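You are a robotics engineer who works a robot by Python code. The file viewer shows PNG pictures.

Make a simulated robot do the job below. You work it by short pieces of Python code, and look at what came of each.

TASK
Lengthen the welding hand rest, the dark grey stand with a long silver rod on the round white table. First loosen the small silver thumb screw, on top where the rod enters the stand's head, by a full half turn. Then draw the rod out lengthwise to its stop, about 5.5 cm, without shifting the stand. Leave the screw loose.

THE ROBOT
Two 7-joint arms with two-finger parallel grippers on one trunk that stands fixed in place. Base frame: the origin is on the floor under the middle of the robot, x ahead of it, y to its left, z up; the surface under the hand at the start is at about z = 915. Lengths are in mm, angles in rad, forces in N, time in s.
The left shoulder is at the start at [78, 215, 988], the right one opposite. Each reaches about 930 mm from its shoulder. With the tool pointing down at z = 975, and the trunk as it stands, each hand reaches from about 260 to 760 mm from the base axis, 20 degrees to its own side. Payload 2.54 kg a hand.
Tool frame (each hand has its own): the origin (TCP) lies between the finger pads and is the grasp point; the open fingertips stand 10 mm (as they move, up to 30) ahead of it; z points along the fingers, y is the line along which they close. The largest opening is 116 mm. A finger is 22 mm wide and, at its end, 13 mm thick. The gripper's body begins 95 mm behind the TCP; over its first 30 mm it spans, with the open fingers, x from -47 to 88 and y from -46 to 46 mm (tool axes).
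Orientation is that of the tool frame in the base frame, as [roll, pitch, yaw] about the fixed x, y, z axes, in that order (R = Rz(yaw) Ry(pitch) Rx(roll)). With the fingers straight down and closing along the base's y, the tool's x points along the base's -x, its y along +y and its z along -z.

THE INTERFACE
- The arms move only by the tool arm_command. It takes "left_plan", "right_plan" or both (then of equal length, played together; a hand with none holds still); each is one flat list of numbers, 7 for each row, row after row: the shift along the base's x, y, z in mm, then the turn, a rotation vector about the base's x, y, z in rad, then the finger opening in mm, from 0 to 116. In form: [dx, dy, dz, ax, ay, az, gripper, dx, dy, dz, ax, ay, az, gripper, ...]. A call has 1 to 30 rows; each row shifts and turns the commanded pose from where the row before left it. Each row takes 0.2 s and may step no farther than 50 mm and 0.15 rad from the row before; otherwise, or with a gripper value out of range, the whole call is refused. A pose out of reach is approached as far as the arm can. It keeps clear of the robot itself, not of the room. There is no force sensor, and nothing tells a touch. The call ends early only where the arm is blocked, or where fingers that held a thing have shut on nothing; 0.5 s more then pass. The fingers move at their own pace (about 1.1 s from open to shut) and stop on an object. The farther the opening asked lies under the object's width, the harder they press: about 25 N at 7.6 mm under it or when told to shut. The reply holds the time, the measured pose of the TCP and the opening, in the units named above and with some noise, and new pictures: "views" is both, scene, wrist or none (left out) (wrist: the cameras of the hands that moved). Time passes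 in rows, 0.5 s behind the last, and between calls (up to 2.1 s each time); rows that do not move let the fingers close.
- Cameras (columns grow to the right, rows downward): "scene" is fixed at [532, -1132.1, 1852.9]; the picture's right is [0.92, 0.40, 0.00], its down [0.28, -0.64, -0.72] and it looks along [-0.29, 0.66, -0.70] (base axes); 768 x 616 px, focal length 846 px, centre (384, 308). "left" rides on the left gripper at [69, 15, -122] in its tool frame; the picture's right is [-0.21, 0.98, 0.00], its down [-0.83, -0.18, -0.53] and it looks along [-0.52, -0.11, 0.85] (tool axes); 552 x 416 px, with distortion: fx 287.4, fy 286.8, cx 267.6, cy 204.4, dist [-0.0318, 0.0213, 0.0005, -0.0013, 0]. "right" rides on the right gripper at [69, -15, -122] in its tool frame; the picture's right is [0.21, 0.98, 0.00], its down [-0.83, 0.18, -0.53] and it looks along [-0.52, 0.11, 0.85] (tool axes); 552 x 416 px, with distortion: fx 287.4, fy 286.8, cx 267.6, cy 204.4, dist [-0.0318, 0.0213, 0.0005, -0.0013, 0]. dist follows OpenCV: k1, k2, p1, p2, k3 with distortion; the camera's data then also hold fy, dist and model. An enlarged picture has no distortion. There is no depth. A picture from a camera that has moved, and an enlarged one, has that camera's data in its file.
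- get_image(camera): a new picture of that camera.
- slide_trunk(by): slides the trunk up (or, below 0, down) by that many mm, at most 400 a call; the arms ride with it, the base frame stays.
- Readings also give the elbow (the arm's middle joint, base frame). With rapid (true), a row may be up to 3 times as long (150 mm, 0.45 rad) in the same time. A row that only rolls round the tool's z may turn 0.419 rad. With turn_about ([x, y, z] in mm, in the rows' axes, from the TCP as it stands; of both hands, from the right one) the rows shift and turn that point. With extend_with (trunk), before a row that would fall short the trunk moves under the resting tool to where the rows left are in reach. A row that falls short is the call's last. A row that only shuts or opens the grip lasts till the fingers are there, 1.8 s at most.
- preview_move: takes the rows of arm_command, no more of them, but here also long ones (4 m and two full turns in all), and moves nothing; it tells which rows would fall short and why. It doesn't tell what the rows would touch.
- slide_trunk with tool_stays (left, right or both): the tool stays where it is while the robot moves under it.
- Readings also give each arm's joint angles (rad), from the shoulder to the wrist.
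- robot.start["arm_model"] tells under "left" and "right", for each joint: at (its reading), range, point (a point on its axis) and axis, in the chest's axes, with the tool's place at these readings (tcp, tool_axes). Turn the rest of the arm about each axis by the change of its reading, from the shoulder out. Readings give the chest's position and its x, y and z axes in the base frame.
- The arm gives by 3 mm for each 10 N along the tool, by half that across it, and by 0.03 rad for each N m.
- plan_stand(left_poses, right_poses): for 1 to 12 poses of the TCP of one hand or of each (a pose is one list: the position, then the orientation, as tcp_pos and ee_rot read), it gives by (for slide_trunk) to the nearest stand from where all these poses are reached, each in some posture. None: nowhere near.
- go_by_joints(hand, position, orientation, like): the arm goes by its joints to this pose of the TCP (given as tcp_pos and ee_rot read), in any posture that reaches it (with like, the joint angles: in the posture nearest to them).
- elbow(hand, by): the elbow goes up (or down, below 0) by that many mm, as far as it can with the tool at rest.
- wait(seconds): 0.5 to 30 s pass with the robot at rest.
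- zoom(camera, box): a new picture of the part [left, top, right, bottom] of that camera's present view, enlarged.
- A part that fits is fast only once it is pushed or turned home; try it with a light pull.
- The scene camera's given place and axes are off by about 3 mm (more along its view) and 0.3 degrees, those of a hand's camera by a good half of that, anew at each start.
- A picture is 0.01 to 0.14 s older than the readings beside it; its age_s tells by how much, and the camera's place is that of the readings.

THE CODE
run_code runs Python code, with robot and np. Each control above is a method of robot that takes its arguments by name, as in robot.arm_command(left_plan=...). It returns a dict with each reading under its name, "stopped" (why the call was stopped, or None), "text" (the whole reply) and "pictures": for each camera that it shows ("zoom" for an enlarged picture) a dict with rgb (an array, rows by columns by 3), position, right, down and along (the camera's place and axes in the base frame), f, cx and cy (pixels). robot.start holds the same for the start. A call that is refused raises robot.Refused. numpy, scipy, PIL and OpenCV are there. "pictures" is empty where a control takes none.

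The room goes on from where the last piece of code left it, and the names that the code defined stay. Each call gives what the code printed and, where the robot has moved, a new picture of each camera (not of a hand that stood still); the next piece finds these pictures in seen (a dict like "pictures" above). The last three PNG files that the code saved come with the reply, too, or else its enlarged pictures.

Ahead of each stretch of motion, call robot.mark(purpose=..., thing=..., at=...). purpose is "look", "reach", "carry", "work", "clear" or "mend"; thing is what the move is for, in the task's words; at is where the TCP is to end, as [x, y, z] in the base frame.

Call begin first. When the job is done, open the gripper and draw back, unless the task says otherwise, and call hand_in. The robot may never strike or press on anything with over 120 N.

Request:
begin()

```text
The code runs in /workdir/runs/start0.
time: 0.0
left_tcp_pos: [466.0, 215.6, 1145.0]
left_ee_rot: [3.141, 0.001, 3.141]
left_width: 115.9
left_joint angles: [2.559, 0.667, -1.883, 1.405, -0.855, 2.011, -2.363]
left_elbow: [242.3, 417.4, 1223.4]
right_tcp_pos: [174.7, -503.6, 1125.4]
right_ee_rot: [-3.141, -0.002, 3.14]
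right_width: 116.0
right_joint angles: [2.215, 0.073, 0.838, 1.714, 0.754, 1.995, 0.916]
right_elbow: [348.4, -255.6, 1205.7]
trunk travel left (down, up): [-224.0, 65.0]
chest position: [48.6, 0.2, 988.7]
chest axes: [[1.0, 0.0, 0.0], [0.0, 1.0, 0.0], [0.0, 0.0, 1.0]]
at 0 s; pictures: scene, right, left
```

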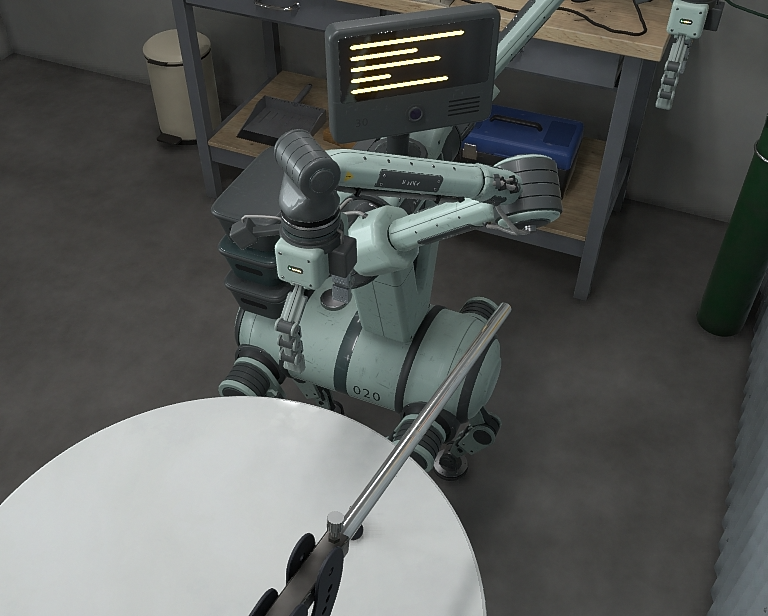

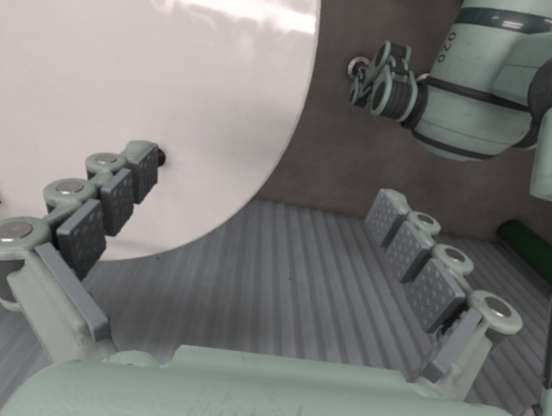

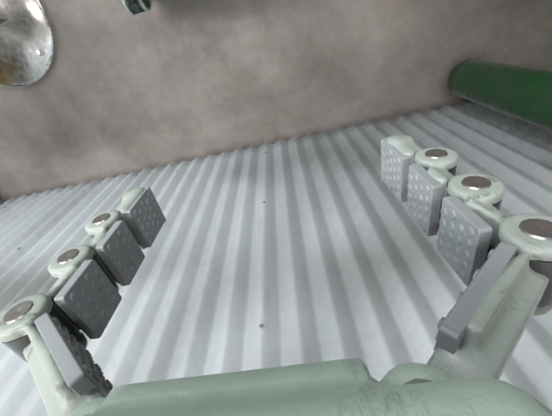

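```python
import pprint
s=robot.start
for k,v in s.items():
    if k not in('pictures',): 
        print(k); pprint.pprint(v)
for c,p in s['pictures'].items():
    print(c,{k:v for k,v in p.items() if k!='rgb'})
z1=robot.zoom(camera='scene',box=[230,480,400,616])
z2=robot.zoom(camera='scene',box=[230,280,560,616])
print({k:v for k,v in z1['pictures']['zoom'].items() if k!='rgb'})
```

```text
stopped
None
text
('time: 0.0\n'
 'left_tcp_pos: [466.0, 215.6, 1145.0]\n'
 'left_ee_rot: [3.141, 0.001, 3.141]\n'
 'left_width: 115.9\n'
 'left_joint angles: [2.559, 0.667, -1.883, 1.405, -0.855, 2.011, -2.363]\n'
 'left_elbow: [242.3, 417.4, 1223.4]\n'
 'right_tcp_pos: [174.7, -503.6, 1125.4]\n'
 'right_ee_rot: [-3.141, -0.002, 3.14]\n'
 'right_width: 116.0\n'
 'right_joint angles: [2.215, 0.073, 0.838, 1.714, 0.754, 1.995, 0.916]\n'
 'right_elbow: [348.4, -255.6, 1205.7]\n'
 'trunk travel left (down, up): [-224.0, 65.0]\n'
 'chest position: [48.6, 0.2, 988.7]\n'
 'chest axes: [[1.0, 0.0, 0.0], [0.0, 1.0, 0.0], [0.0, 0.0, 1.0]]')
time
0.0
left_tcp_pos
[466.0, 215.6, 1145.0]
left_ee_rot
[3.141, 0.001, 3.141]
left_width
115.9
left_joint angles
[2.559, 0.667, -1.883, 1.405, -0.855, 2.011, -2.363]
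left_elbow
[242.3, 417.4, 1223.4]
right_tcp_pos
[174.7, -503.6, 1125.4]
right_ee_rot
[-3.141, -0.002, 3.14]
right_width
116.0
right_joint angles
[2.215, 0.073, 0.838, 1.714, 0.754, 1.995, 0.916]
right_elbow
[348.4, -255.6, 1205.7]
trunk travel left (down, up)
[-224.0, 65.0]
chest position
[48.6, 0.2, 988.7]
chest axes
[[1.0, 0.0, 0.0], [0.0, 1.0, 0.0], [0.0, 0.0, 1.0]]
arm_model
{'left': {'at': [2.55795,
                 0.66654,
                 -1.88338,
                 1.40499,
                 -0.85504,
                 2.00992,
                 -2.36318],
          'axis': [[0.0, -1.0, 0.0],
                   [-0.8345, 0.0, 0.551],
                   [-0.4331, -0.6183, -0.6559],
                   [0.6893, 0.2417, -0.683],
                   [-0.6443, 0.6356, -0.4253],
                   [0.7023, 0.7119, 0.0],
                   [-0.0001, 0.0001, 1.0]],
          'point': [[30.0, 150.6, 0.0],
                    [30.0, 215.0, 0.0],
                    [75.5, 279.9, 68.9],
                    [193.2, 416.4, 236.0],
                    [269.9, 361.9, 294.1],
                    [418.9, 215.0, 392.5],
                    [418.9, 215.0, 337.5]],
          'range': [[-1.15192, 2.96706],
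                    [-0.40143, 2.56563],
                    [-2.56563, 2.56563],
                    [0.03491, 2.51327],
                    [-2.86234, 2.86234],
                    [-2.00713, 2.00713],
                    [-3.00197, 3.00197]],
          'slides': [False, False, False, False, False, False, False],
          'tcp': [418.9, 215.0, 157.5],
          'tool_axes': [[-1.0, 0.0001, -0.0001],
                        [0.0001, 1.0, -0.0001],
                        [0.0001, -0.0001, -1.0]]},
 'right': {'at': [2.21412,
                  0.07365,
                  0.83776,
                  1.71426,
                  0.75451,
                  1.99543,
                  0.91665],
           'axis': [[0.0, -1.0, 0.0],
                    [0.5998, 0.0, -0.8001],
                    [0.798, -0.0736, 0.5982],
                    [0.4064, -0.6673, -0.6242],
                    [-0.5545, -0.7231, 0.4119],
                    [0.7935, -0.6086, -0.0001],
                    [0.0, 0.0001, -1.0]],
           'point': [[30.0, -150.6, 0.0],
                     [30.0, -215.0, 0.0],
                     [113.8, -222.7, 62.8],
                     [300.4, -255.6, 219.4],
                     [254.6, -337.8, 277.5],
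                     [126.4, -505.0, 372.7],
                     [126.4, -505.0, 317.7]],
           'range': [[-1.15192, 2.96706],
                     [-0.40143, 2.56563],
                     [-2.56563, 2.56563],
                     [0.03491, 2.51327],
                     [-2.86234, 2.86234],
                     [-2.00713, 2.00713],
                     [-3.00197, 3.00197]],
           'slides': [False, False, False, False, False, False, False],
           'tcp': [126.4, -505.0, 137.7],
           'tool_axes': [[-1.0, 0.0001, 0.0],
                         [0.0001, 1.0, 0.0001],
                         [0.0, 0.0001, -1.0]]}}
scene {'position': array([  532. , -1132.1,  1852.9]), 'right': array([0.9175, 0.3978, 0.    ]), 'down': array([ 0.2775, -0.64  , -0.7165]), 'along': array([-0.2851,  0.6574, -0.6975]), 'f': 846.2, 'cx': 384.0, 'cy': 308.0, 'age_s': 0.108}
right {'position': array([ 106.3, -520.1, 1247.4]), 'right': array([-2.126e-01,  9.771e-01, -8.000e-04]), 'down': array([0.8264, 0.1802, 0.5335]), 'along': array([ 0.5215,  0.1127, -0.8459]), 'f': 287.4, 'cx': 267.6, 'cy': 204.4, 'fy': 286.8, 'dist': array([-0.0318,  0.0213,  0.0005, -0.0013,  0.    ]), 'model': 'radial', 'age_s': 0.041}
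left {'position': array([ 397.5,  230.4, 1266.6]), 'right': array([ 2.168e-01,  9.762e-01, -3.000e-04]), 'down': array([ 0.8249, -0.183 ,  0.5349]), 'along': array([ 0.5221, -0.1162, -0.8449]), 'f': 287.4, 'cx': 267.6, 'cy': 204.4, 'fy': 286.8, 'dist': array([-0.0318,  0.0213,  0.0005, -0.0013,  0.    ]), 'model': 'radial', 'age_s': 0.053}
{'position': array([  532. , -1132.1,  1852.9]), 'right': array([0.9175, 0.3978, 0.    ]), 'down': array([ 0.2775, -0.64  , -0.7165]), 'along': array([-0.2851,  0.6574, -0.6975]), 'f': 3822.9, 'cx': 695.7, 'cy': -775.4, 'age_s': 0.108}
at 0 s; pictures: 002_zoom.png, 003_zoom.png
```

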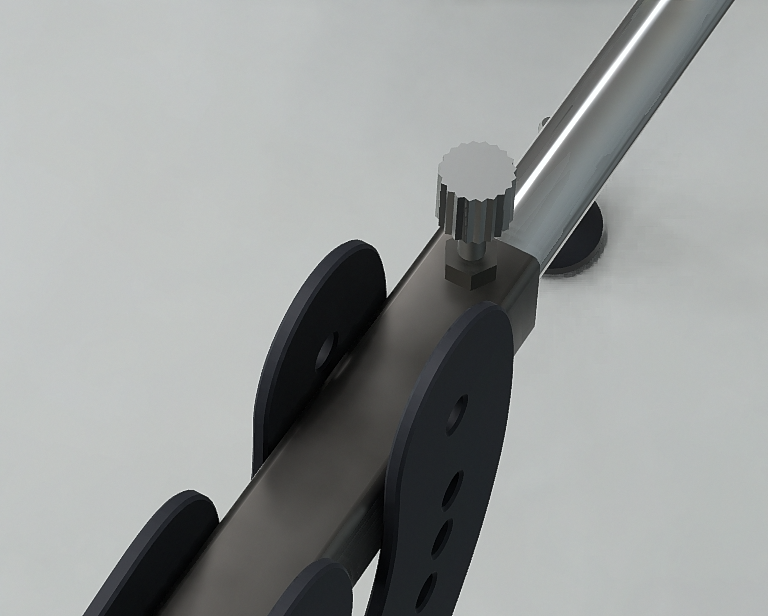

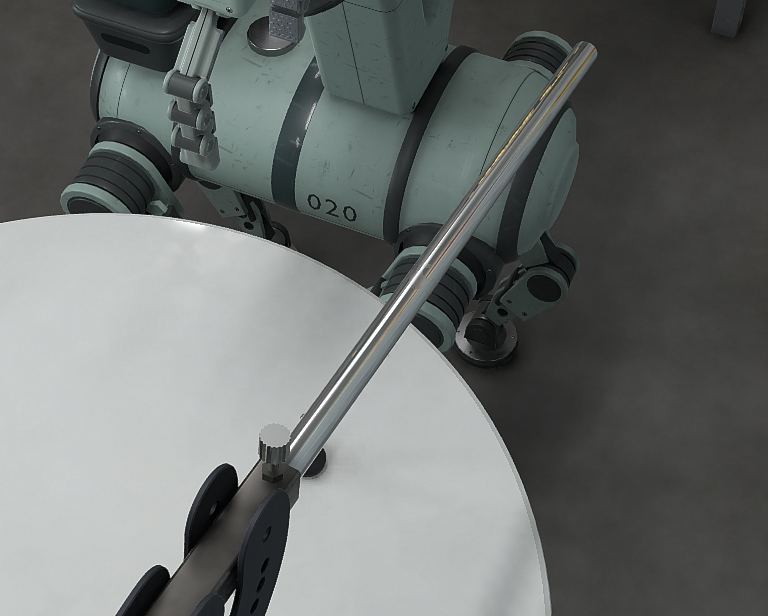

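```python
z1=robot.zoom(camera='right',box=[0,100,200,300])
z2=robot.zoom(camera='scene',box=[290,480,390,560])
z3=robot.zoom(camera='scene',box=[450,280,560,370])
```

```text
at 0 s; pictures: 004_zoom.png, 005_zoom.png, 006_zoom.png
```

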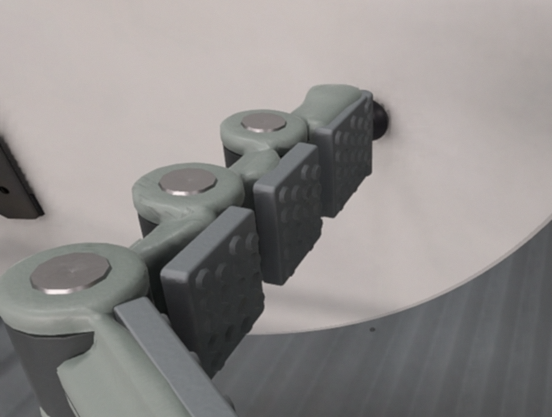

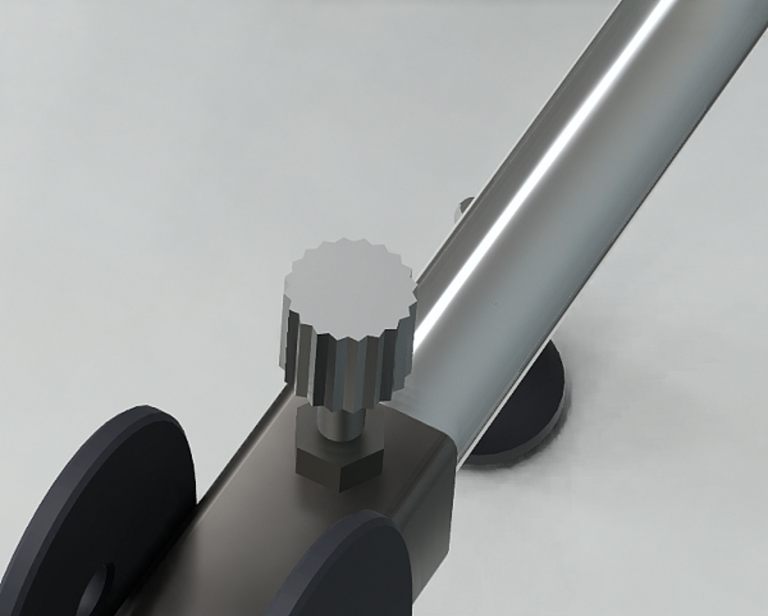

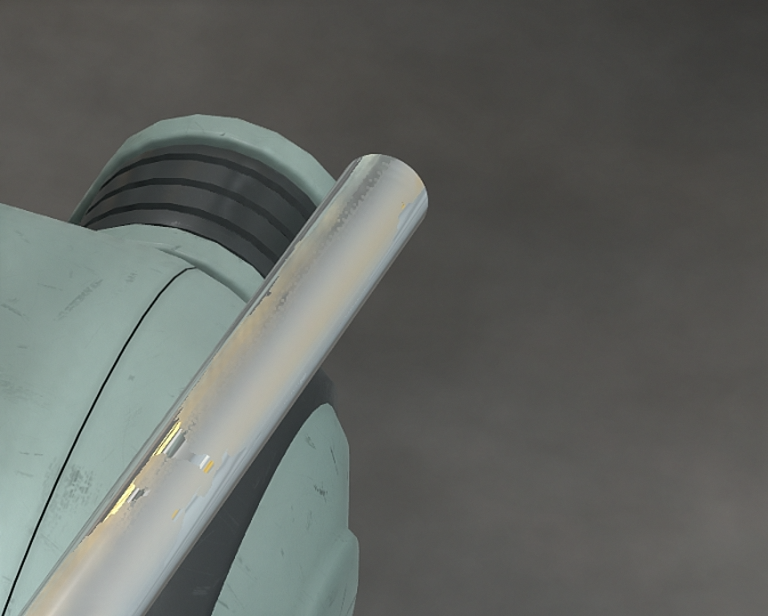

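```python
import numpy as np, cv2
from scipy.spatial.transform import Rotation as Rot
from scipy.optimize import least_squares
from PIL import Image
np.set_printoptions(precision=3,suppress=True,linewidth=160)
def ray(p,u,v):
    if 'dist' in p and p.get('dist') is not None:
        K=np.array([[p['f'],0,p['cx']],[0,p.get('fy',p['f']),p['cy']],[0,0,1]])
        x,y=cv2.undistortPoints(np.array([[[u,v]]],float),K,np.array(p['dist'],float))[0,0]
    else:
        x=(u-p['cx'])/p['f'];y=(v-p['cy'])/p.get('fy',p['f'])
    d=np.array(p['along'])+x*np.array(p['right'])+y*np.array(p['down'])
    return np.array(p['position'],float),d
def atz(p,u,v,z):
    o,d=ray(p,u,v);return o+d*(z-o[2])/d[2]
def proj(p,X):
    X=np.atleast_2d(X)-p['position']
    c=np.stack([X@p['right'],X@p['down'],X@p['along']],1)
    if 'dist' in p and p.get('dist') is not None:
        K=np.array([[p['f'],0,p['cx']],[0,p.get('fy',p['f']),p['cy']],[0,0,1]])
        return cv2.projectPoints(c,np.zeros(3),np.zeros(3),K,np.array(p['dist'],float))[0][:,0]
    return np.stack([p['cx']+p['f']*c[:,0]/c[:,2],p['cy']+p.get('fy',p['f'])*c[:,1]/c[:,2]],1)
def tri(rays):
    A=np.zeros((3,3));b=np.zeros(3)
    for o,d in rays:
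        d=d/np.linalg.norm(d);M=np.eye(3)-np.outer(d,d);A+=M;b+=M@o
    X=np.linalg.solve(A,b)
    return X,[np.linalg.norm(np.cross(X-o,d/np.linalg.norm(d))) for o,d in rays]
ZR=z1['pictures']['zoom'];ZS0=z2['pictures']['zoom'];ZE0=z3['pictures']['zoom']
S0=s['pictures']['scene']
for uv in [(44,214),(0,135),(0,218)]: print('base',atz(ZR,*uv,917))
for z in (1180,1200,1230,1260,1300):
    a=atz(ZS0,350,288,z);dep=(a-S0['position'])@S0['along']
    sc=dep/747
    b=atz(ZS0,420,428,z-36*sc);e=atz(ZE0,392,187,z-36*sc)
    print(z,a,'knob d',134/ZS0['f']*dep,b,e,np.degrees(np.arctan2(*(e-b)[[1,0]])),np.linalg.norm(e-b))
AM=s['arm_model']
def fk(h,q,chest):
    m=AM[h];R=np.eye(3);t=np.zeros(3);pts=[]
    for i in range(7):
        a=np.array(m['axis'][i],float);a/=np.linalg.norm(a);p=np.array(m['point'][i])
        pts.append(R@p+t+chest)
        Ri=Rot.from_rotvec(a*(q[i]-m['at'][i])).as_matrix()
        t=R@(p-Ri@p)+t;R=R@Ri
    return R@np.array(m['tcp'])+t+chest, R@np.array(m['tool_axes']).T, np.array(pts)
def ik(h,P,Rm,q0,chest,w=0.5):
    rg=np.array(AM[h]['range'])
    def f(q):
        p,R,_=fk(h,q,chest)
        return np.r_[p-P,300*Rot.from_matrix(R@Rm.T).as_rotvec(),w*(q-q0)]
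    r=least_squares(f,np.clip(q0,rg[:,0]+.011,rg[:,1]-.011),bounds=(rg[:,0]+.01,rg[:,1]-.01))
    return r.x,np.linalg.norm(r.fun[:6])
def toolR(az,tilt,camup=True):
    # az: direction from the TCP to the wrist; tilt from vertical
    az=np.radians(az);tilt=np.radians(tilt)
    z=-np.array([np.cos(az)*np.sin(tilt),np.sin(az)*np.sin(tilt),np.cos(tilt)])
    x=np.array([-np.cos(az)*np.cos(tilt),-np.sin(az)*np.cos(tilt),np.sin(tilt)])
    if not camup:x=-x
    return np.stack([x,np.cross(z,x),z],1)
ch=np.array(s['chest position']);qR=np.array(s['right_joint angles']);qL=np.array(s['left_joint angles'])
print(fk('right',qR,ch)[0])
for cu in (True,False):
  for tilt in (45,60):
    q=qR.copy()
    if cu:q[6]-=2.5
    for az in (120,90,60,30,90,120,150,180,210):
        q,e=ik('right',np.array([340,-793,1222]),toolR(az,tilt,cu),q,ch+[0,0,60])
        print(cu,tilt,az,q,round(e,1))
```

```text
base [ 384.723 -832.909  917.   ]
base [ 329.348 -843.424  917.   ]
base [ 394.274 -862.131  917.   ]
1180 [ 325.134 -765.754 1180.   ] knob d 15.85898701906561 [ 330.171 -759.853 1142.932] [ 376.283 -403.378 1142.932] 82.62938866532872 359.44463902773134
1200 [ 331.283 -776.643 1200.   ] knob d 15.38762464667549 [ 336.17  -770.917 1164.034] [ 380.912 -425.037 1164.034] 82.62938866532872 348.76119010433325
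1230 [ 340.505 -792.976 1230.   ] knob d 14.680581088090308 [ 345.168 -787.513 1195.686] [ 387.854 -457.526 1195.686] 82.62938866532872 332.73601671923603
1260 [ 349.728 -809.309 1260.   ] knob d 13.973537529505128 [ 354.166 -804.109 1227.339] [ 394.796 -490.015 1227.339] 82.6293886653287 316.7108433341388
1300 [ 362.025 -831.086 1300.   ] knob d 13.030812784724885 [ 366.164 -826.237 1269.542] [ 404.053 -533.333 1269.542] 82.62938866532873 295.3439454873424
[ 174.947 -504.759 1126.601]
True 45 120 [ 2.274  0.307  1.133  1.27   1.499  1.324 -0.762] 0.0
True 45 90 [ 2.055  0.308  0.993  1.187  1.356  1.321 -0.132] 0.0
True 45 60 [1.991 0.461 0.835 0.81  1.174 1.563 0.549] 0.0
True 45 30 [2.213 0.707 0.762 0.116 0.991 1.941 1.259] 27.0
True 45 90 [ 2.023  0.329  0.947  1.187  1.413  1.359 -0.14 ] 0.0
True 45 120 [ 2.205  0.34   1.053  1.27   1.599  1.399 -0.764] 0.0
True 45 150 [ 2.426  0.489  1.125  1.084  1.643  1.602 -1.199] 0.0
True 45 180 [ 2.666  0.799  1.143  0.518  1.639  1.857 -1.353] 0.0
True 45 210 [ 2.925  1.03   2.368  0.118  0.37   1.997 -1.472] 50.8
True 60 120 [ 2.209  0.206  1.175  1.549  1.786  1.14  -1.01 ] 0.0
True 60 90 [ 1.9    0.199  1.004  1.457  1.521  1.062 -0.259] 0.0
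True 60 60 [1.763 0.383 0.791 1.065 1.211 1.365 0.492] 0.0
True 60 30 [2.093 0.703 0.573 0.116 1.023 1.902 1.237] 14.7
True 60 90 [2.401 0.727 0.92  0.045 1.019 1.485 0.517] 118.5
True 60 120 [ 2.665  0.835  1.263  0.045  1.049  1.424 -0.154] 135.8
True 60 150 [ 2.87   0.978  1.518  0.045  1.122  1.552 -0.757] 99.5
True 60 180 [ 2.941  1.076  1.653  0.045  1.195  1.771 -1.14 ] 32.4
True 60 210 [ 2.943  1.098  1.976  0.116  0.983  1.997 -1.44 ] 43.9
False 45 120 [2.268 0.309 1.125 1.27  1.508 1.331 2.379] 0.0
False 45 90 [1.939 0.393 0.824 1.188 1.566 1.462 2.992] 0.3
False 45 60 [1.742 0.41  0.705 1.419 1.571 1.535 2.992] 121.3
False 45 30 [1.525 0.684 0.325 1.43  1.552 1.997 2.992] 235.8
False 45 90 [1.932 0.399 0.813 1.188 1.579 1.471 2.992] 0.3
False 45 120 [2.083 0.417 0.907 1.27  1.786 1.539 2.395] 0.0
False 45 150 [2.296 0.554 0.968 1.084 1.865 1.734 1.967] 0.0
False 45 180 [2.588 0.83  0.963 0.518 1.88  1.919 1.8  ] 0.0
False 45 210 [2.925 1.029 2.365 0.118 0.374 1.997 1.669] 50.8
False 60 120 [2.238 0.195 1.201 1.549 1.757 1.109 2.125] 0.0
False 60 90 [1.919 0.187 1.026 1.457 1.495 1.039 2.885] 0.0
False 60 60 [1.645 0.318 0.775 1.544 1.571 1.263 2.992] 110.0
False 60 30 [1.398 0.686 0.304 1.479 1.571 1.868 2.992] 226.1
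False 60 90 [1.536 0.543 0.567 1.457 2.052 1.546 2.992] 0.0
False 60 120 [1.652 0.598 0.692 1.549 2.428 1.711 2.467] 0.0
False 60 150 [1.869 0.744 0.754 1.346 2.659 1.963 2.099] 0.0
False 60 180 [2.416 0.826 0.936 0.812 2.262 1.997 1.706] 0.0
False 60 210 [2.943 1.098 1.969 0.117 0.991 1.997 1.702] 43.9
at 0 s; pictures: none, as the robot has not moved
```

```python
ZA=robot.zoom(camera='scene',box=[330,440,440,530])['pictures']['zoom']
def edge_pts(p,a,b,half=8,n=25,sign=0):
    from scipy.ndimage import map_coordinates,gaussian_filter
    g=gaussian_filter(p['rgb'].astype(float),(0.8,0.8,0))
    a=np.array(a,float);b=np.array(b,float);d=(b-a)/np.linalg.norm(b-a);nn=np.array([-d[1],d[0]])
    out=[];ts=np.arange(-half,half+.01,.25)
    for f in np.linspace(0,1,n):
        c=a+f*(b-a);P=c+ts[:,None]*nn
        v=np.stack([map_coordinates(g[...,k],[P[:,1],P[:,0]],order=3) for k in range(3)],1)
        gr=np.gradient(v,axis=0)
        m=np.linalg.norm(gr,axis=1) if sign==0 else sign*gr.sum(1)
        out.append(P[np.argmax(m)])
    return np.array(out)
def unit(v):return np.array(v,float)/np.linalg.norm(v)
L=[(ZS0,edge_pts(ZS0,(490,175),(610,12))),(ZE0,edge_pts(ZE0,(30,594),(345,172)))]
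Rr=[(ZS0,edge_pts(ZS0,(570,313),(760,45))),(ZE0,edge_pts(ZE0,(160,592),(420,222)))]
def plane(E):
    D=np.array([unit(ray(p,*uv)[1]) for p,P in E for uv in P])
    for _ in range(3):
        n=np.linalg.svd(D)[2][-1];r=D@n;D=D[np.abs(r)<2.0*r.std()]
    print('rms',r.std()*6000,len(D));return n
n1=plane(L);n2=plane(Rr)
if n1@n2<0:n2=-n2
d=unit(np.cross(n1,n2));d*=np.sign(d[1]);print(d,np.degrees(np.arcsin(d[2])),np.degrees(np.arctan2(d[1],d[0])),np.arccos(n1@n2))
def rpy(R):return Rot.from_matrix(R).as_euler('xyz')
def Rof(r,h):return Rot.from_euler('xyz',r[h+'_ee_rot']).as_matrix()
P0=np.array(s['right_tcp_pos']);R0=Rof(s,'right')
P1=np.array([275,-670,1310]);R1=toolR(118,53)
rv=Rot.from_matrix(R1@R0.T).as_rotvec();print(rv)
pv=robot.preview_move(right_plan=[float(x) for x in np.r_[P1-P0,rv,116]]);print(pv)
```

```text
rms 0.8204533269735304 42
rms 0.21457441761235857 38
[ 0.09   0.988 -0.122] -6.992451579600942 84.79856936471585 0.024705372652501296
[-0.938  0.566  1.889]
{'stopped': None, 'text': 'every row is in reach', 'every row is in reach': '', 'pictures': {}}
at 0 s; pictures: scene, 007_zoom.png
```

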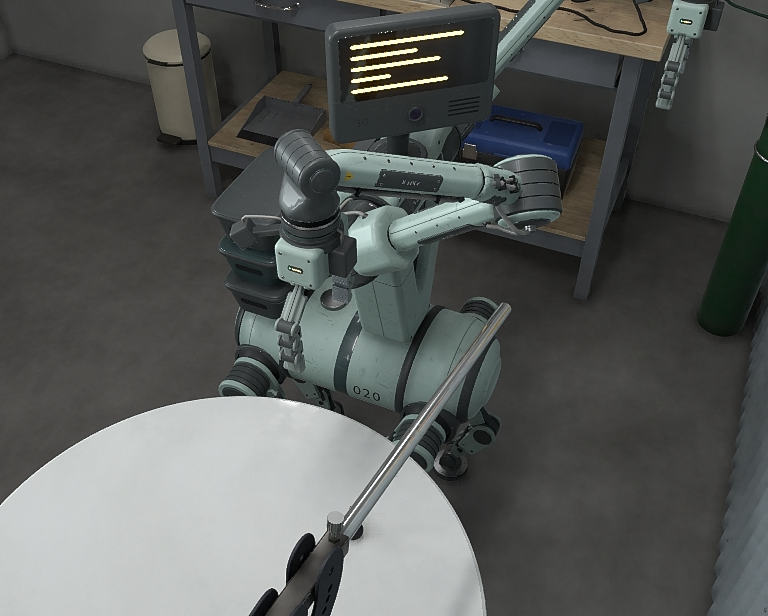

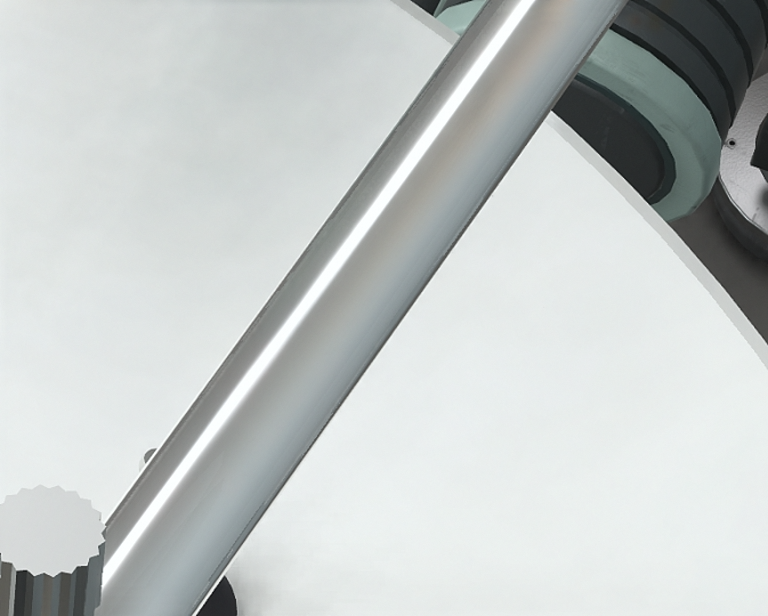

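```python
LOG=[]
def show(r):
    print(r['text'])
def rows_to(P0,R0,P1,R1,g0,g1,step=35,ang=0.13,n=None):
    dp=np.array(P1,float)-P0;rv=Rot.from_matrix(R1@R0.T).as_rotvec()
    if n is None:n=int(max(1,np.ceil(np.linalg.norm(dp)/step),np.ceil(np.linalg.norm(rv)/ang)))
    return [np.r_[dp/n,rv/n,g1] for i in range(n)]
def flat(rows):return [float(x) for r_ in rows for x in r_]
robot.mark(purpose='reach',thing='thumb screw',at=[275,-670,1310])
r=robot.slide_trunk(by=60);show(r)
P0=np.array(r['right_tcp_pos']);R0=Rof(r,'right')
rows=rows_to(P0,R0,P1,R1,116,116,n=16)
r=robot.arm_command(right_plan=flat(rows[:11]),views='wrist');show(r);LOG.append(r)
rest=rows[11:]
```

```text
time: 1.3
left_tcp_pos: [466.9, 216.2, 1203.4]
left_ee_rot: [3.141, 0.001, 3.141]
left_width: 115.9
left_joint angles: [2.557, 0.667, -1.883, 1.407, -0.855, 2.009, -2.363]
left_elbow: [242.6, 417.5, 1282.9]
right_tcp_pos: [175.7, -504.7, 1184.9]
right_ee_rot: [-3.141, -0.002, 3.14]
right_width: 116.0
right_joint angles: [2.213, 0.073, 0.838, 1.716, 0.756, 1.995, 0.916]
right_elbow: [350.0, -254.9, 1265.3]
trunk travel left (down, up): [-284.0, 5.0]
chest position: [47.7, 0.3, 1047.5]
chest axes: [[1.0, 0.0, -0.0003], [0.0, 1.0, 0.0], [0.0003, 0.0, 1.0]]
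time: 4.0
left_tcp_pos: [467.5, 215.2, 1203.4]
left_ee_rot: [3.141, 0.001, 3.141]
left_width: 115.9
left_joint angles: [2.557, 0.667, -1.881, 1.403, -0.855, 2.011, -2.363]
left_elbow: [240.6, 415.0, 1281.9]
right_tcp_pos: [244.7, -618.3, 1270.4]
right_ee_rot: [-2.869, -0.649, -1.872]
right_width: 116.0
right_joint angles: [2.368, -0.161, 1.054, 1.644, 0.946, 1.344, -0.101]
right_elbow: [313.6, -179.0, 1306.6]
right joints allow a turn about the tool's z of: [3.316, -3.316]
trunk travel left (down, up): [-284.0, 5.0]
chest position: [48.3, -0.2, 1046.6]
chest axes: [[1.0, 0.0, -0.0001], [0.0, 1.0, -0.0001], [0.0001, 0.0001, 1.0]]
at 4 s; pictures: scene, right, left
```

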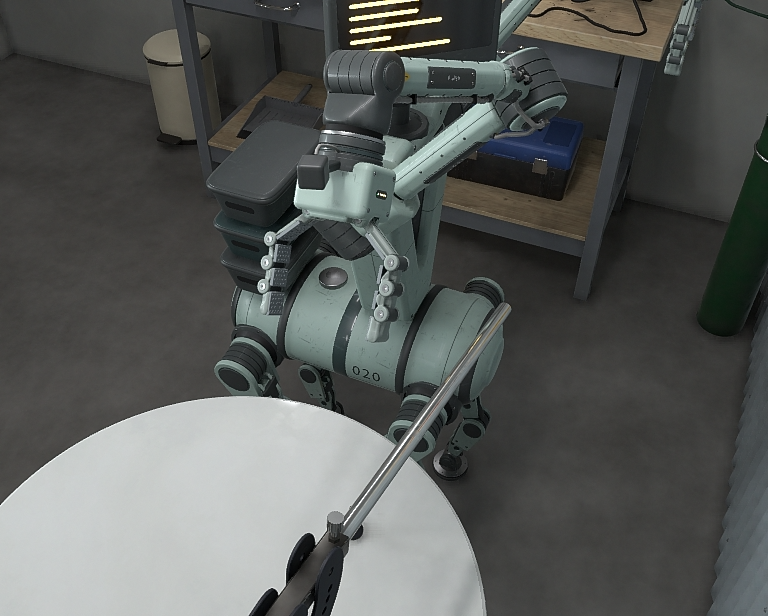

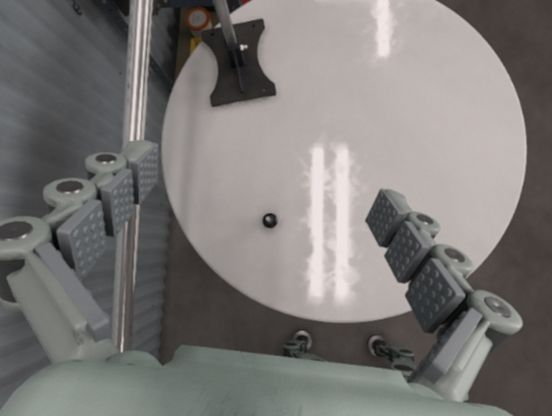

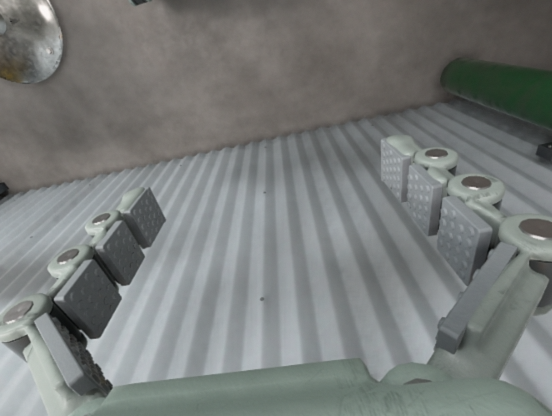

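```python
W1=seen['right']
ZW1=robot.zoom(camera='right',box=[100,0,300,150])['pictures']['zoom']
ZW1b=robot.zoom(camera='right',box=[50,220,230,356])['pictures']['zoom']
ns=unit(n1+n2);os_=S0['position']
o,da=ray(W1,142,5);o,db=ray(W1,123,340)
nw=unit(np.cross(da,db));dd=unit(np.cross(nw,ns));dd*=np.sign(dd[1]);print(dd, np.degrees(np.arccos(abs(nw@ns))))
def onplane(p,u,v,n,X):
    o,d=ray(p,u,v);return o+d*((X-o)@n)/(d@n)
print(onplane(ZS0,420,428,nw,o),onplane(ZE0,392,187,nw,o))
for uv in [(211,106),(276,95),(263,18),(201,31)]:print(atz(W1,*uv,918))
```

```text
[ 0.066  0.98  -0.187] 50.9167283875102
[ 352.136 -800.365 1220.198] [ 377.24  -407.854 1147.292]
[ 385.532 -838.591  918.   ]
[ 265.907 -859.624  918.   ]
[  295.869 -1017.735   918.   ]
[ 415.59  -993.401  918.   ]
at 4 s; pictures: 013_zoom.png, 014_zoom.png
```

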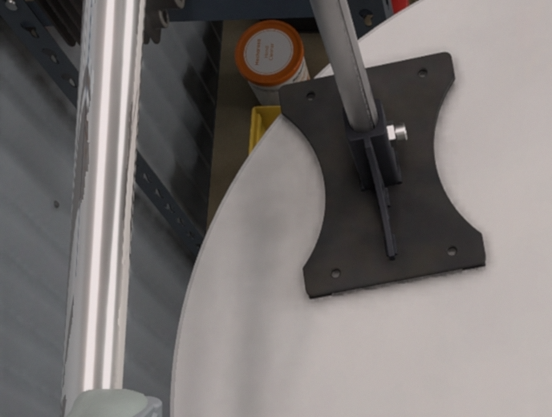

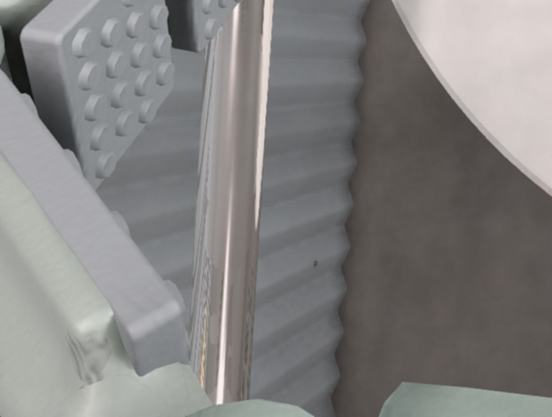

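```python
m1=plane([(ZW1,edge_pts(ZW1,(87,30),(64,390),half=5)),(ZW1b,edge_pts(ZW1b,(205,60),(190,330),half=4))])
m2=plane([(ZW1,edge_pts(ZW1,(141,10),(122,380),half=5)),(ZW1b,edge_pts(ZW1b,(272,10),(250,395),half=5))])
if m1@m2<0:m2=-m2
nw=unit(m1+m2);dd=unit(np.cross(nw,ns));dd*=np.sign(dd[1]);print(dd)
B0=onplane(ZS0,420,428,nw,W1['position']);E0=onplane(ZE0,392,187,nw,W1['position']);print(B0,E0)
print('rod dia',np.linalg.norm(np.cross(B0-os_,dd))*np.arccos(n1@n2),np.linalg.norm(np.cross(B0-W1['position'],dd))*np.arccos(m1@m2))
lat=unit(np.cross(dd,[0,0,1]));ax=np.cross(lat,dd);print(lat,ax)
KT=onplane(ZS0,350,288,lat,B0);print('knob top',KT)
F=np.stack([lat,dd,ax],1)
ZH=robot.zoom(camera='scene',box=[255,500,385,604])['pictures']['zoom']
def toolS(az,tilt):  # az relative to the rod's direction, about the screw's axis
    return F@toolR(90+az,tilt)
qR=np.array(r['right_joint angles']);ch=np.array(r['chest position'])
K=np.array([348,-807,1248.])
for tilt in (40,50):
    q=qR.copy()
    for az in (0,-20,-30,-35,-10,20,50,70,80,90):
        Rm=toolS(az,tilt)
        q,e=ik('right',K-15*Rm[:,2],Rm,q,ch)
        print(tilt,az,q,round(e,1),fk('right',q,ch)[2][3])
```

```text
rms 8.081377051161331 44
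rms 2.8688101488683677 43
[ 0.066  0.981 -0.184]
[ 352.251 -800.576 1220.602] [ 377.623 -409.646 1149.038]
rod dia 14.769337856977398 15.426850413169984
[ 0.998 -0.068  0.   ] [0.012 0.184 0.983]
knob top [ 351.452 -812.362 1265.608]
40 0 [2.203 0.224 1.17  1.112 1.022 1.132 0.061] 0.0 [ 345.599 -311.062 1252.179]
40 -20 [2.124 0.339 1.054 0.861 0.927 1.342 0.534] 0.0 [ 349.052 -347.903 1225.441]
40 -30 [2.137 0.432 1.002 0.651 0.883 1.491 0.777] 0.0 [ 334.829 -376.968 1222.454]
40 -35 [2.169 0.497 0.975 0.497 0.861 1.585 0.912] 0.0 [ 319.717 -396.754 1224.523]
40 -10 [2.15  0.272 1.111 1.007 0.974 1.223 0.298] 0.0 [ 351.588 -326.384 1235.948]
40 20 [ 2.358  0.19   1.283  1.22   1.112  1.046 -0.41 ] 0.0 [ 314.322 -300.259 1291.466]
40 50 [ 2.614  0.284  1.41   1.147  1.139  1.149 -0.981] 0.0 [ 241.871 -332.071 1333.805]
40 70 [ 2.744  0.434  1.457  0.933  1.094  1.344 -1.224] 0.0 [ 196.108 -380.317 1332.535]
40 80 [ 2.792  0.541  1.476  0.758  1.067  1.472 -1.3  ] 0.0 [ 175.708 -412.51  1319.513]
40 90 [ 2.832  0.697  1.492  0.479  1.051  1.633 -1.326] 0.0 [ 154.785 -455.182 1290.443]
50 0 [ 2.114  0.13   1.181  1.313  1.1    0.908 -0.013] 0.0 [ 369.428 -279.028 1231.184]
50 -20 [1.986 0.259 1.028 1.052 0.952 1.167 0.507] 0.0 [ 379.672 -321.577 1190.682]
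50 -30 [1.984 0.353 0.966 0.851 0.889 1.338 0.746] 0.0 [ 369.336 -351.569 1186.609]
50 -35 [2.004 0.41  0.936 0.719 0.86  1.436 0.867] 0.0 [ 358.876 -369.524 1189.297]
50 -10 [2.026 0.188 1.092 1.202 1.034 1.028 0.253] 0.0 [ 380.061 -298.126 1204.602]
50 20 [ 2.301  0.103  1.291  1.43   1.319  0.846 -0.597] 0.0 [ 332.615 -270.439 1281.491]
50 50 [ 2.607  0.221  1.407  1.351  1.384  1.031 -1.216] 0.0 [ 247.216 -311.089 1338.445]
50 70 [ 2.751  0.386  1.435  1.126  1.308  1.269 -1.42 ] 0.0 [ 196.438 -365.407 1340.509]
50 80 [ 2.806  0.496  1.445  0.95   1.263  1.408 -1.473] 0.0 [ 174.396 -399.11  1329.166]
50 90 [ 2.851  0.636  1.455  0.705  1.229  1.563 -1.487] 0.0 [ 153.531 -439.101 1305.655]
at 4 s; pictures: 015_zoom.png
```

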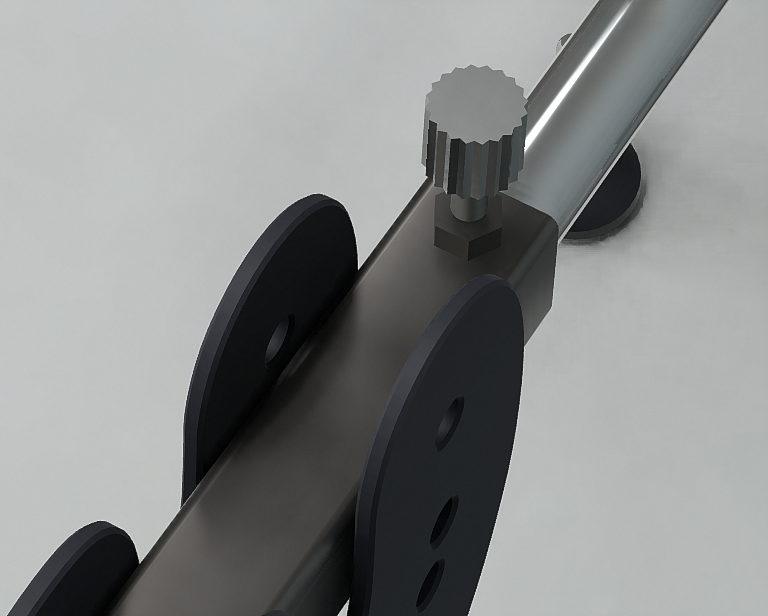

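```python
def loc(X):return F.T@(X-KT)
for nm,uv,l in [('knobtop',(476,105),0),('knobbot',(473,160),0),('nuttop',(468,208),0),('nutbot',(467,226),0),('rod axis',None,0),
  ('tube front top R',(553,218),9.5),('tube front bot R',(552,306),9.5)]+[('plateR',uv,10) for uv in [(490,274),(470,280),(445,303),(410,352),(375,415),(357,475)]]+[('plateL',uv,-10) for uv in [(357,262),(350,220),(330,200),(300,215),(260,260),(220,330),(197,400)]]+[('plate2L',uv,-10) for uv in [(138,565),(115,527),(70,550),(30,610)]]:
    print(nm,loc(B0) if uv is None else loc(onplane(ZH,*uv,lat,B0+l*lat)))
# fingers in the tool frame
ZG=robot.zoom(camera='scene',box=[245,215,415,351])['pictures']['zoom']
Pn=np.array(r['right_tcp_pos']);Rn=Rof(r,'right')
im=ZG['rgb'].copy()
for y in (-58,58):
  for x in (-11,11):
    for z in (10,-10):
        u=proj(ZG,Pn+Rn@[x,y,z])[0];cv2.circle(im,tuple(int(round(k)) for k in u),3,(255,0,0),-1)
Image.fromarray(im).save('g.png')
```

```text
knobtop [ 0.     0.026 -0.309]
knobbot [  0.      0.4   -11.686]
nuttop [ -0.     -0.003 -21.054]
nutbot [ -0.      0.115 -24.88 ]
rod axis [ -0.     19.905 -42.058]
tube front top R [  9.5     7.32  -24.765]
tube front bot R [  9.5     9.671 -45.746]
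plateR [ 10.    -12.157 -15.761]
plateR [ 10.    -18.07  -10.775]
plateR [ 10.    -24.947  -8.131]
plateR [ 10.    -34.019  -8.205]
plateR [ 10.    -42.661 -11.338]
plateR [ 10.    -46.599 -19.006]
plateL [-10.    -12.464 -25.497]
plateL [-10.    -15.152 -14.15 ]
plateL [-10.    -21.04   -4.135]
plateL [-10.    -28.973   0.998]
plateL [-10.    -38.956   2.498]
plateL [-10.    -48.466  -1.149]
plateL [-10.    -53.634  -9.349]
plate2L [-10.    -67.024 -27.396]
plate2L [-10.    -72.673 -13.15 ]
plate2L [-10.    -82.914  -5.813]
plate2L [-10.    -91.679  -7.263]
at 4 s; pictures: g.png
```

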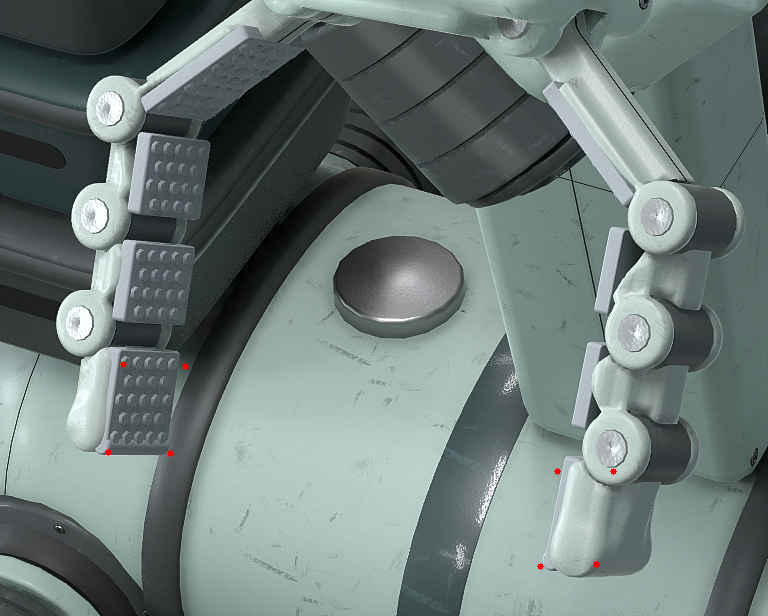

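```python
def jac(h,q,ch):
    p,R,_=fk(h,q,ch);J=np.zeros((6,7))
    for i in range(7):
        q2=q.copy();q2[i]+=1e-5;p2,R2,_=fk(h,q2,ch)
        J[:,i]=np.r_[(p2-p)/1000,Rot.from_matrix(R2@R.T).as_rotvec()]/1e-5
    return p,R,J
def track(h,q,poses,ch,n=10):
    q=q.copy();out=[]
    for P,Rm in poses:
        p0,R0_,_=fk(h,q,ch);rv=Rot.from_matrix(Rm@R0_.T).as_rotvec()
        for f in np.linspace(0,1,n+1)[1:]:
            Pt=p0+f*(P-p0);Rt=Rot.from_rotvec(f*rv).as_matrix()@R0_
            for _ in range(4):
                p,R,J=jac(h,q,ch);e=np.r_[(Pt-p)/1000,Rot.from_matrix(Rt@R.T).as_rotvec()]
                q+=J.T@np.linalg.solve(J@J.T+1e-5*np.eye(6),e)
        out.append(q.copy())
    return out
q=track('right',np.array([2.213,0.073,0.838,1.716,0.756,1.995,0.916]),[(Pn,Rn)],ch)[0];print(q,qR,fk('right',q,ch)[2][3])
def gpose(az,tilt=40,back=0,depth=9,zt=29):
    Rm=toolS(az,tilt);return KT-depth*ax-Rm@np.array([-10,0,zt+back]),Rm
seq=[gpose(-28,back=45),gpose(-28),gpose(0),gpose(35),gpose(70),gpose(35),gpose(0),gpose(-28)]
for q in track('right',qR,seq,ch):
    e=fk('right',q,ch)[2][3];print(q,e,np.linalg.norm(e-E0))
print('elbow-up')
qu,e=ik('right',*seq[0],np.array([2.6,0.3,1.6,1.0,0.3,1.3,0.9]),ch);print(qu,e)
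for q in track('right',qu,seq,ch):
    e=fk('right',q,ch)[2][3];print(q,e,np.linalg.norm(e-E0))
for f in np.linspace(0,1,6):
    p,R,pts=fk('right',qR+f*(qu-qR),ch);print(p,pts[3])
```

```text
[ 2.343 -0.148  1.025  1.644  0.974  1.368 -0.116] [ 2.368 -0.161  1.054  1.644  0.946  1.344 -0.101] [ 320.833 -180.38  1297.331]
[2.297 0.484 0.957 0.323 0.834 1.659 0.861] [ 296.669 -392.637 1255.722] 134.9971353127846
[2.228 0.486 0.985 0.475 0.856 1.546 0.802] [ 310.299 -393.523 1239.675] 114.05003002976419
[2.249 0.261 1.148 0.992 0.984 1.187 0.11 ] [ 332.728 -323.261 1262.216] 149.28838891858385
[ 2.525  0.244  1.348  1.109  1.087  1.107 -0.653] [ 268.407 -318.662 1322.382] 224.17466172795645
[ 2.777  0.479  1.467  0.785  1.04   1.39  -1.133] [ 183.926 -394.051 1329.011] 264.8619733901152
[ 2.527  0.243  1.351  1.109  1.084  1.105 -0.652] [ 267.952 -318.536 1322.743] 224.7260914443757
[2.251 0.26  1.152 0.992 0.98  1.186 0.112] [ 332.421 -323.014 1262.701] 149.89130833654048
[2.229 0.486 0.987 0.475 0.853 1.546 0.803] [ 310.239 -393.428 1239.835] 114.22601774053727
elbow-up
[2.403 0.453 1.542 0.323 0.207 1.608 0.951] 0.008158699055297605
[2.403 0.453 1.542 0.323 0.207 1.608 0.951] [ 283.99  -386.299 1273.135] 157.20112868905957
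[2.387 0.442 1.549 0.475 0.213 1.468 0.934] [ 288.913 -382.915 1271.133] 153.26760579397998
[2.575 0.212 1.689 0.992 0.23  0.998 0.415] [ 261.77  -308.418 1330.413] 237.83554516384143
[ 2.938  0.27   1.923  1.109  0.188  0.858 -0.256] [ 152.236 -326.722 1370.633] 326.77145030884236
[ 3.145  0.552  2.121  0.785  0.127  1.203 -0.841] [  87.828 -413.297 1335.682] 344.7171437888044
[ 2.941  0.271  1.927  1.109  0.181  0.858 -0.252] [ 151.362 -327.034 1370.724] 327.35807259233206
[2.576 0.213 1.691 0.992 0.227 0.998 0.416] [ 261.451 -308.462 1330.605] 238.11908659308045
[2.386 0.442 1.546 0.475 0.216 1.468 0.933] [ 289.057 -382.919 1270.994] 153.07324716276935
[ 244.094 -618.738 1270.399] [ 314.604 -176.277 1302.62 ]
[ 272.51  -655.708 1276.63 ] [ 315.589 -220.082 1304.613]
[ 301.737 -690.887 1281.549] [ 312.846 -263.648 1302.612]
[ 330.312 -722.541 1287.622] [ 306.523 -306.293 1296.635]
[ 355.498 -749.029 1297.232] [ 296.825 -347.367 1286.766]
[ 373.157 -769.123 1312.299] [ 284.007 -386.255 1273.152]
at 4 s; pictures: none, as the robot has not moved
```

```python
Pm=np.array([340,-738,1322.]);Rm=toolS(-12,45)
qu,e=ik('right',Pm,Rm,np.array([2.5,0.2,1.4,1.0,0.5,1.3,0.6]),ch);print(qu,e)
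for f in np.linspace(0,1,6):
    p,R,pts=fk('right',qR+f*(qu-qR),ch);print(p,pts[3],p+R@[0,70,10],p+R@[0,-70,10])
seq=[gpose(-25,45,back=30)]+[gpose(a,45) for a in (-25,0,35,60,76,35,0,-25)]
for q in track('right',qu,seq,ch):
    e=fk('right',q,ch)[2][3];print(q,e,np.linalg.norm(e-E0))
```

```text
[2.387 0.057 1.394 1.08  0.443 1.111 0.495] 0.0006389809144900119
[ 244.094 -618.738 1270.399] [ 314.604 -176.277 1302.62 ] [ 177.203 -615.974 1247.642] [ 312.69  -634.22  1277.813]
[ 254.982 -643.732 1276.633] [ 315.476 -192.116 1303.73 ] [ 186.787 -637.248 1259.102] [ 322.928 -663.175 1278.934]
[ 269.913 -668.831 1285.124] [ 315.869 -207.923 1304.299] [ 201.059 -659.689 1271.879] [ 336.907 -691.41  1283.671]
[ 289.164 -693.435 1295.605] [ 315.792 -223.661 1304.334] [ 220.026 -682.664 1285.409] [ 355.247 -718.333 1291.978]
[ 312.669 -716.776 1307.906] [ 315.254 -239.297 1303.841] [ 243.404 -705.405 1299.356] [ 378.151 -743.139 1303.771]
[ 340. -738. 1322.] [ 314.266 -254.797 1302.829] [ 270.639 -727.081 1313.643] [ 405.332 -764.886 1319.008]
[2.282 0.291 1.341 0.696 0.429 1.352 0.817] [ 325.086 -334.257 1265.285] 148.17888341884745
[2.272 0.323 1.351 0.72  0.437 1.296 0.81 ] [ 324.444 -344.955 1259.855] 138.8997065158018
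[2.441 0.143 1.516 1.118 0.492 0.896 0.29 ] [ 298.952 -284.963 1309.937] 218.2276615529138
[ 2.871  0.193  1.799  1.238  0.474  0.738 -0.444] [ 173.634 -301.345 1372.777] 321.55779933384923
[ 3.096  0.381  1.932  1.058  0.402  0.95  -0.853] [ 100.071 -362.621 1363.924] 354.1498303391507
[ 3.143  0.553  2.003  0.8    0.364  1.214 -1.052] [  86.454 -414.437 1334.939] 345.4869993086802
[ 2.874  0.193  1.803  1.238  0.466  0.736 -0.44 ] [ 172.597 -301.59  1373.014] 322.2990045161162
[2.442 0.143 1.518 1.118 0.49  0.895 0.291] [ 298.736 -284.948 1310.123] 218.45109885529706
[2.271 0.324 1.349 0.72  0.439 1.297 0.809] [ 324.582 -345.005 1259.665] 138.67231108981778
at 4 s; pictures: none, as the robot has not moved
```

```python
robot.mark(purpose='reach',thing='thumb screw',at=[float(x) for x in Pm])
r=robot.go_by_joints(hand='right',position=[float(x) for x in Pm],orientation=[float(x) for x in rpy(Rm)],like=[float(x) for x in qu]);show(r);LOG.append(r)
```

```text
time: 5.7
left_tcp_pos: [467.5, 215.1, 1203.4]
left_ee_rot: [3.141, 0.001, 3.141]
left_width: 115.9
left_joint angles: [2.557, 0.667, -1.883, 1.405, -0.855, 2.011, -2.363]
left_elbow: [240.6, 415.0, 1281.9]
right_tcp_pos: [340.3, -738.5, 1321.2]
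right_ee_rot: [-3.077, -0.961, -1.897]
right_width: 116.0
right_joint angles: [2.367, 0.065, 1.36, 1.077, 0.49, 1.124, 0.473]
right_elbow: [319.8, -257.0, 1296.7]
trunk travel left (down, up): [-284.0, 5.0]
chest position: [48.3, -0.2, 1047.1]
chest axes: [[1.0, 0.0, -0.0001], [0.0, 1.0, 0.0], [0.0001, 0.0, 1.0]]
at 6 s; pictures: scene, right
```

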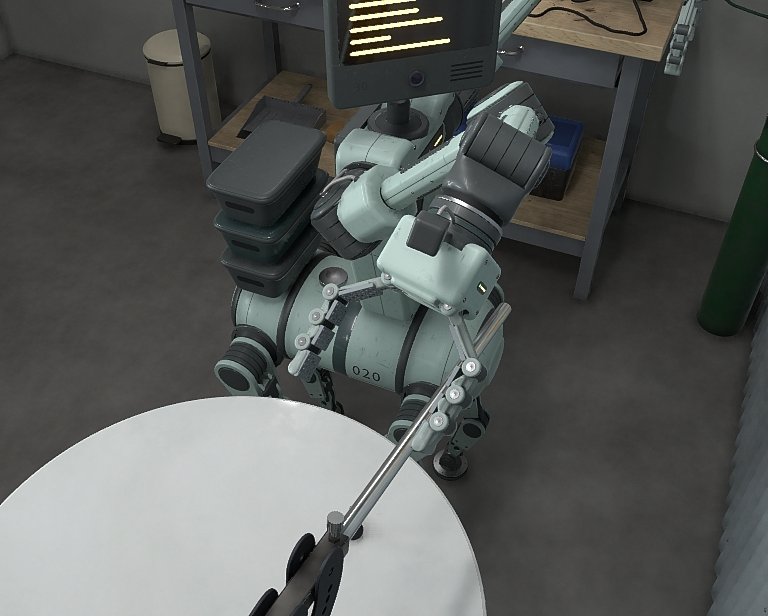

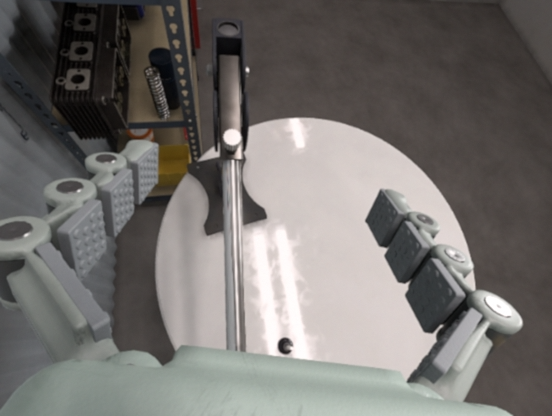

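```python
W2=seen['right']
ZW2=robot.zoom(camera='right',box=[186,104,278,174])['pictures']['zoom']
ZW2b=robot.zoom(camera='right',box=[120,5,345,175])['pictures']['zoom']
print(proj(ZW2,KT))
ZG2=robot.zoom(camera='scene',box=[270,300,490,476])['pictures']['zoom']
```

```text
[[259.171 196.311]]
at 6 s; pictures: 019_zoom.png, 020_zoom.png, 021_zoom.png
```

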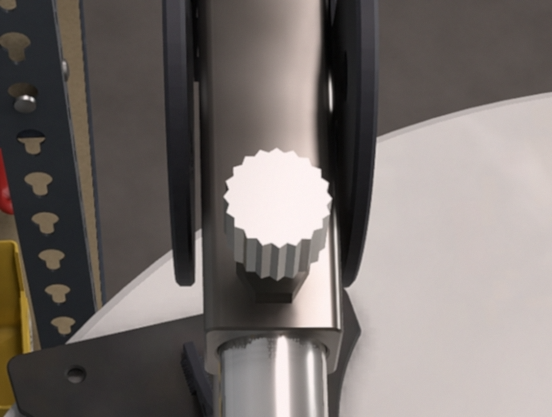

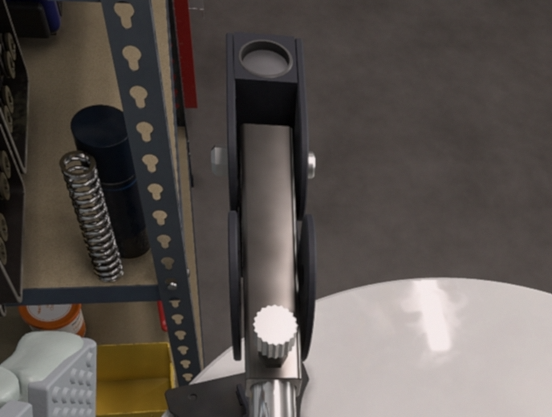

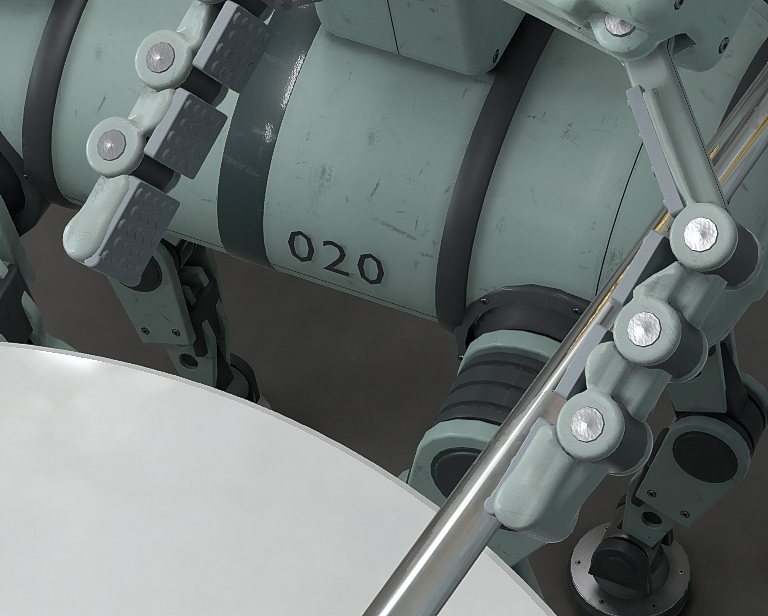

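```python
X,e=tri([ray(ZW2,277.5,197),ray(ZH,476,104.5)]);print(X,e)
KTs=KT.copy();KT=X.copy()
cmdP,cmdR=Pm.copy(),Rm.copy()
Pt,Rt=gpose(-22,45,back=25)
robot.mark(purpose='reach',thing='thumb screw',at=[float(x) for x in gpose(-22,45)[0]])
rows=rows_to(cmdP,cmdR,Pt,Rt,116,24,n=7)
r=robot.arm_command(right_plan=flat(rows));show(r);LOG.append(r);cmdP,cmdR=Pt,Rt
print(Pt,rpy(Rt))
ZW3=robot.zoom(camera='right',box=[200,120,340,225])['pictures']['zoom']
ZG3=robot.zoom(camera='scene',box=[290,430,440,550])['pictures']['zoom']
```

```text
[ 350.183 -812.225 1265.022] [np.float64(1.115988573769985), np.float64(1.1159885737700264)]
time: 7.6
left_tcp_pos: [467.4, 215.3, 1203.5]
left_ee_rot: [3.141, 0.001, 3.141]
left_width: 115.9
left_joint angles: [2.557, 0.667, -1.881, 1.405, -0.855, 2.011, -2.363]
left_elbow: [240.5, 416.3, 1285.8]
right_tcp_pos: [365.1, -776.5, 1296.4]
right_ee_rot: [-3.024, -0.958, -2.111]
right_width: 23.6
right_joint angles: [2.265, 0.253, 1.316, 0.796, 0.489, 1.278, 0.731]
right_elbow: [331.2, -322.0, 1265.3]
right joints allow a turn about the tool's z of: [2.443, -4.189]
trunk travel left (down, up): [-284.0, 5.0]
chest position: [48.2, -0.1, 1047.1]
chest axes: [[1.0, 0.0, 0.0001], [0.0, 1.0, -0.0001], [-0.0001, 0.0001, 1.0]]
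[ 364.181 -778.058 1295.339] [-3.022 -0.954 -2.114]
at 8 s; pictures: scene, right, 023_zoom.png, 024_zoom.png
```

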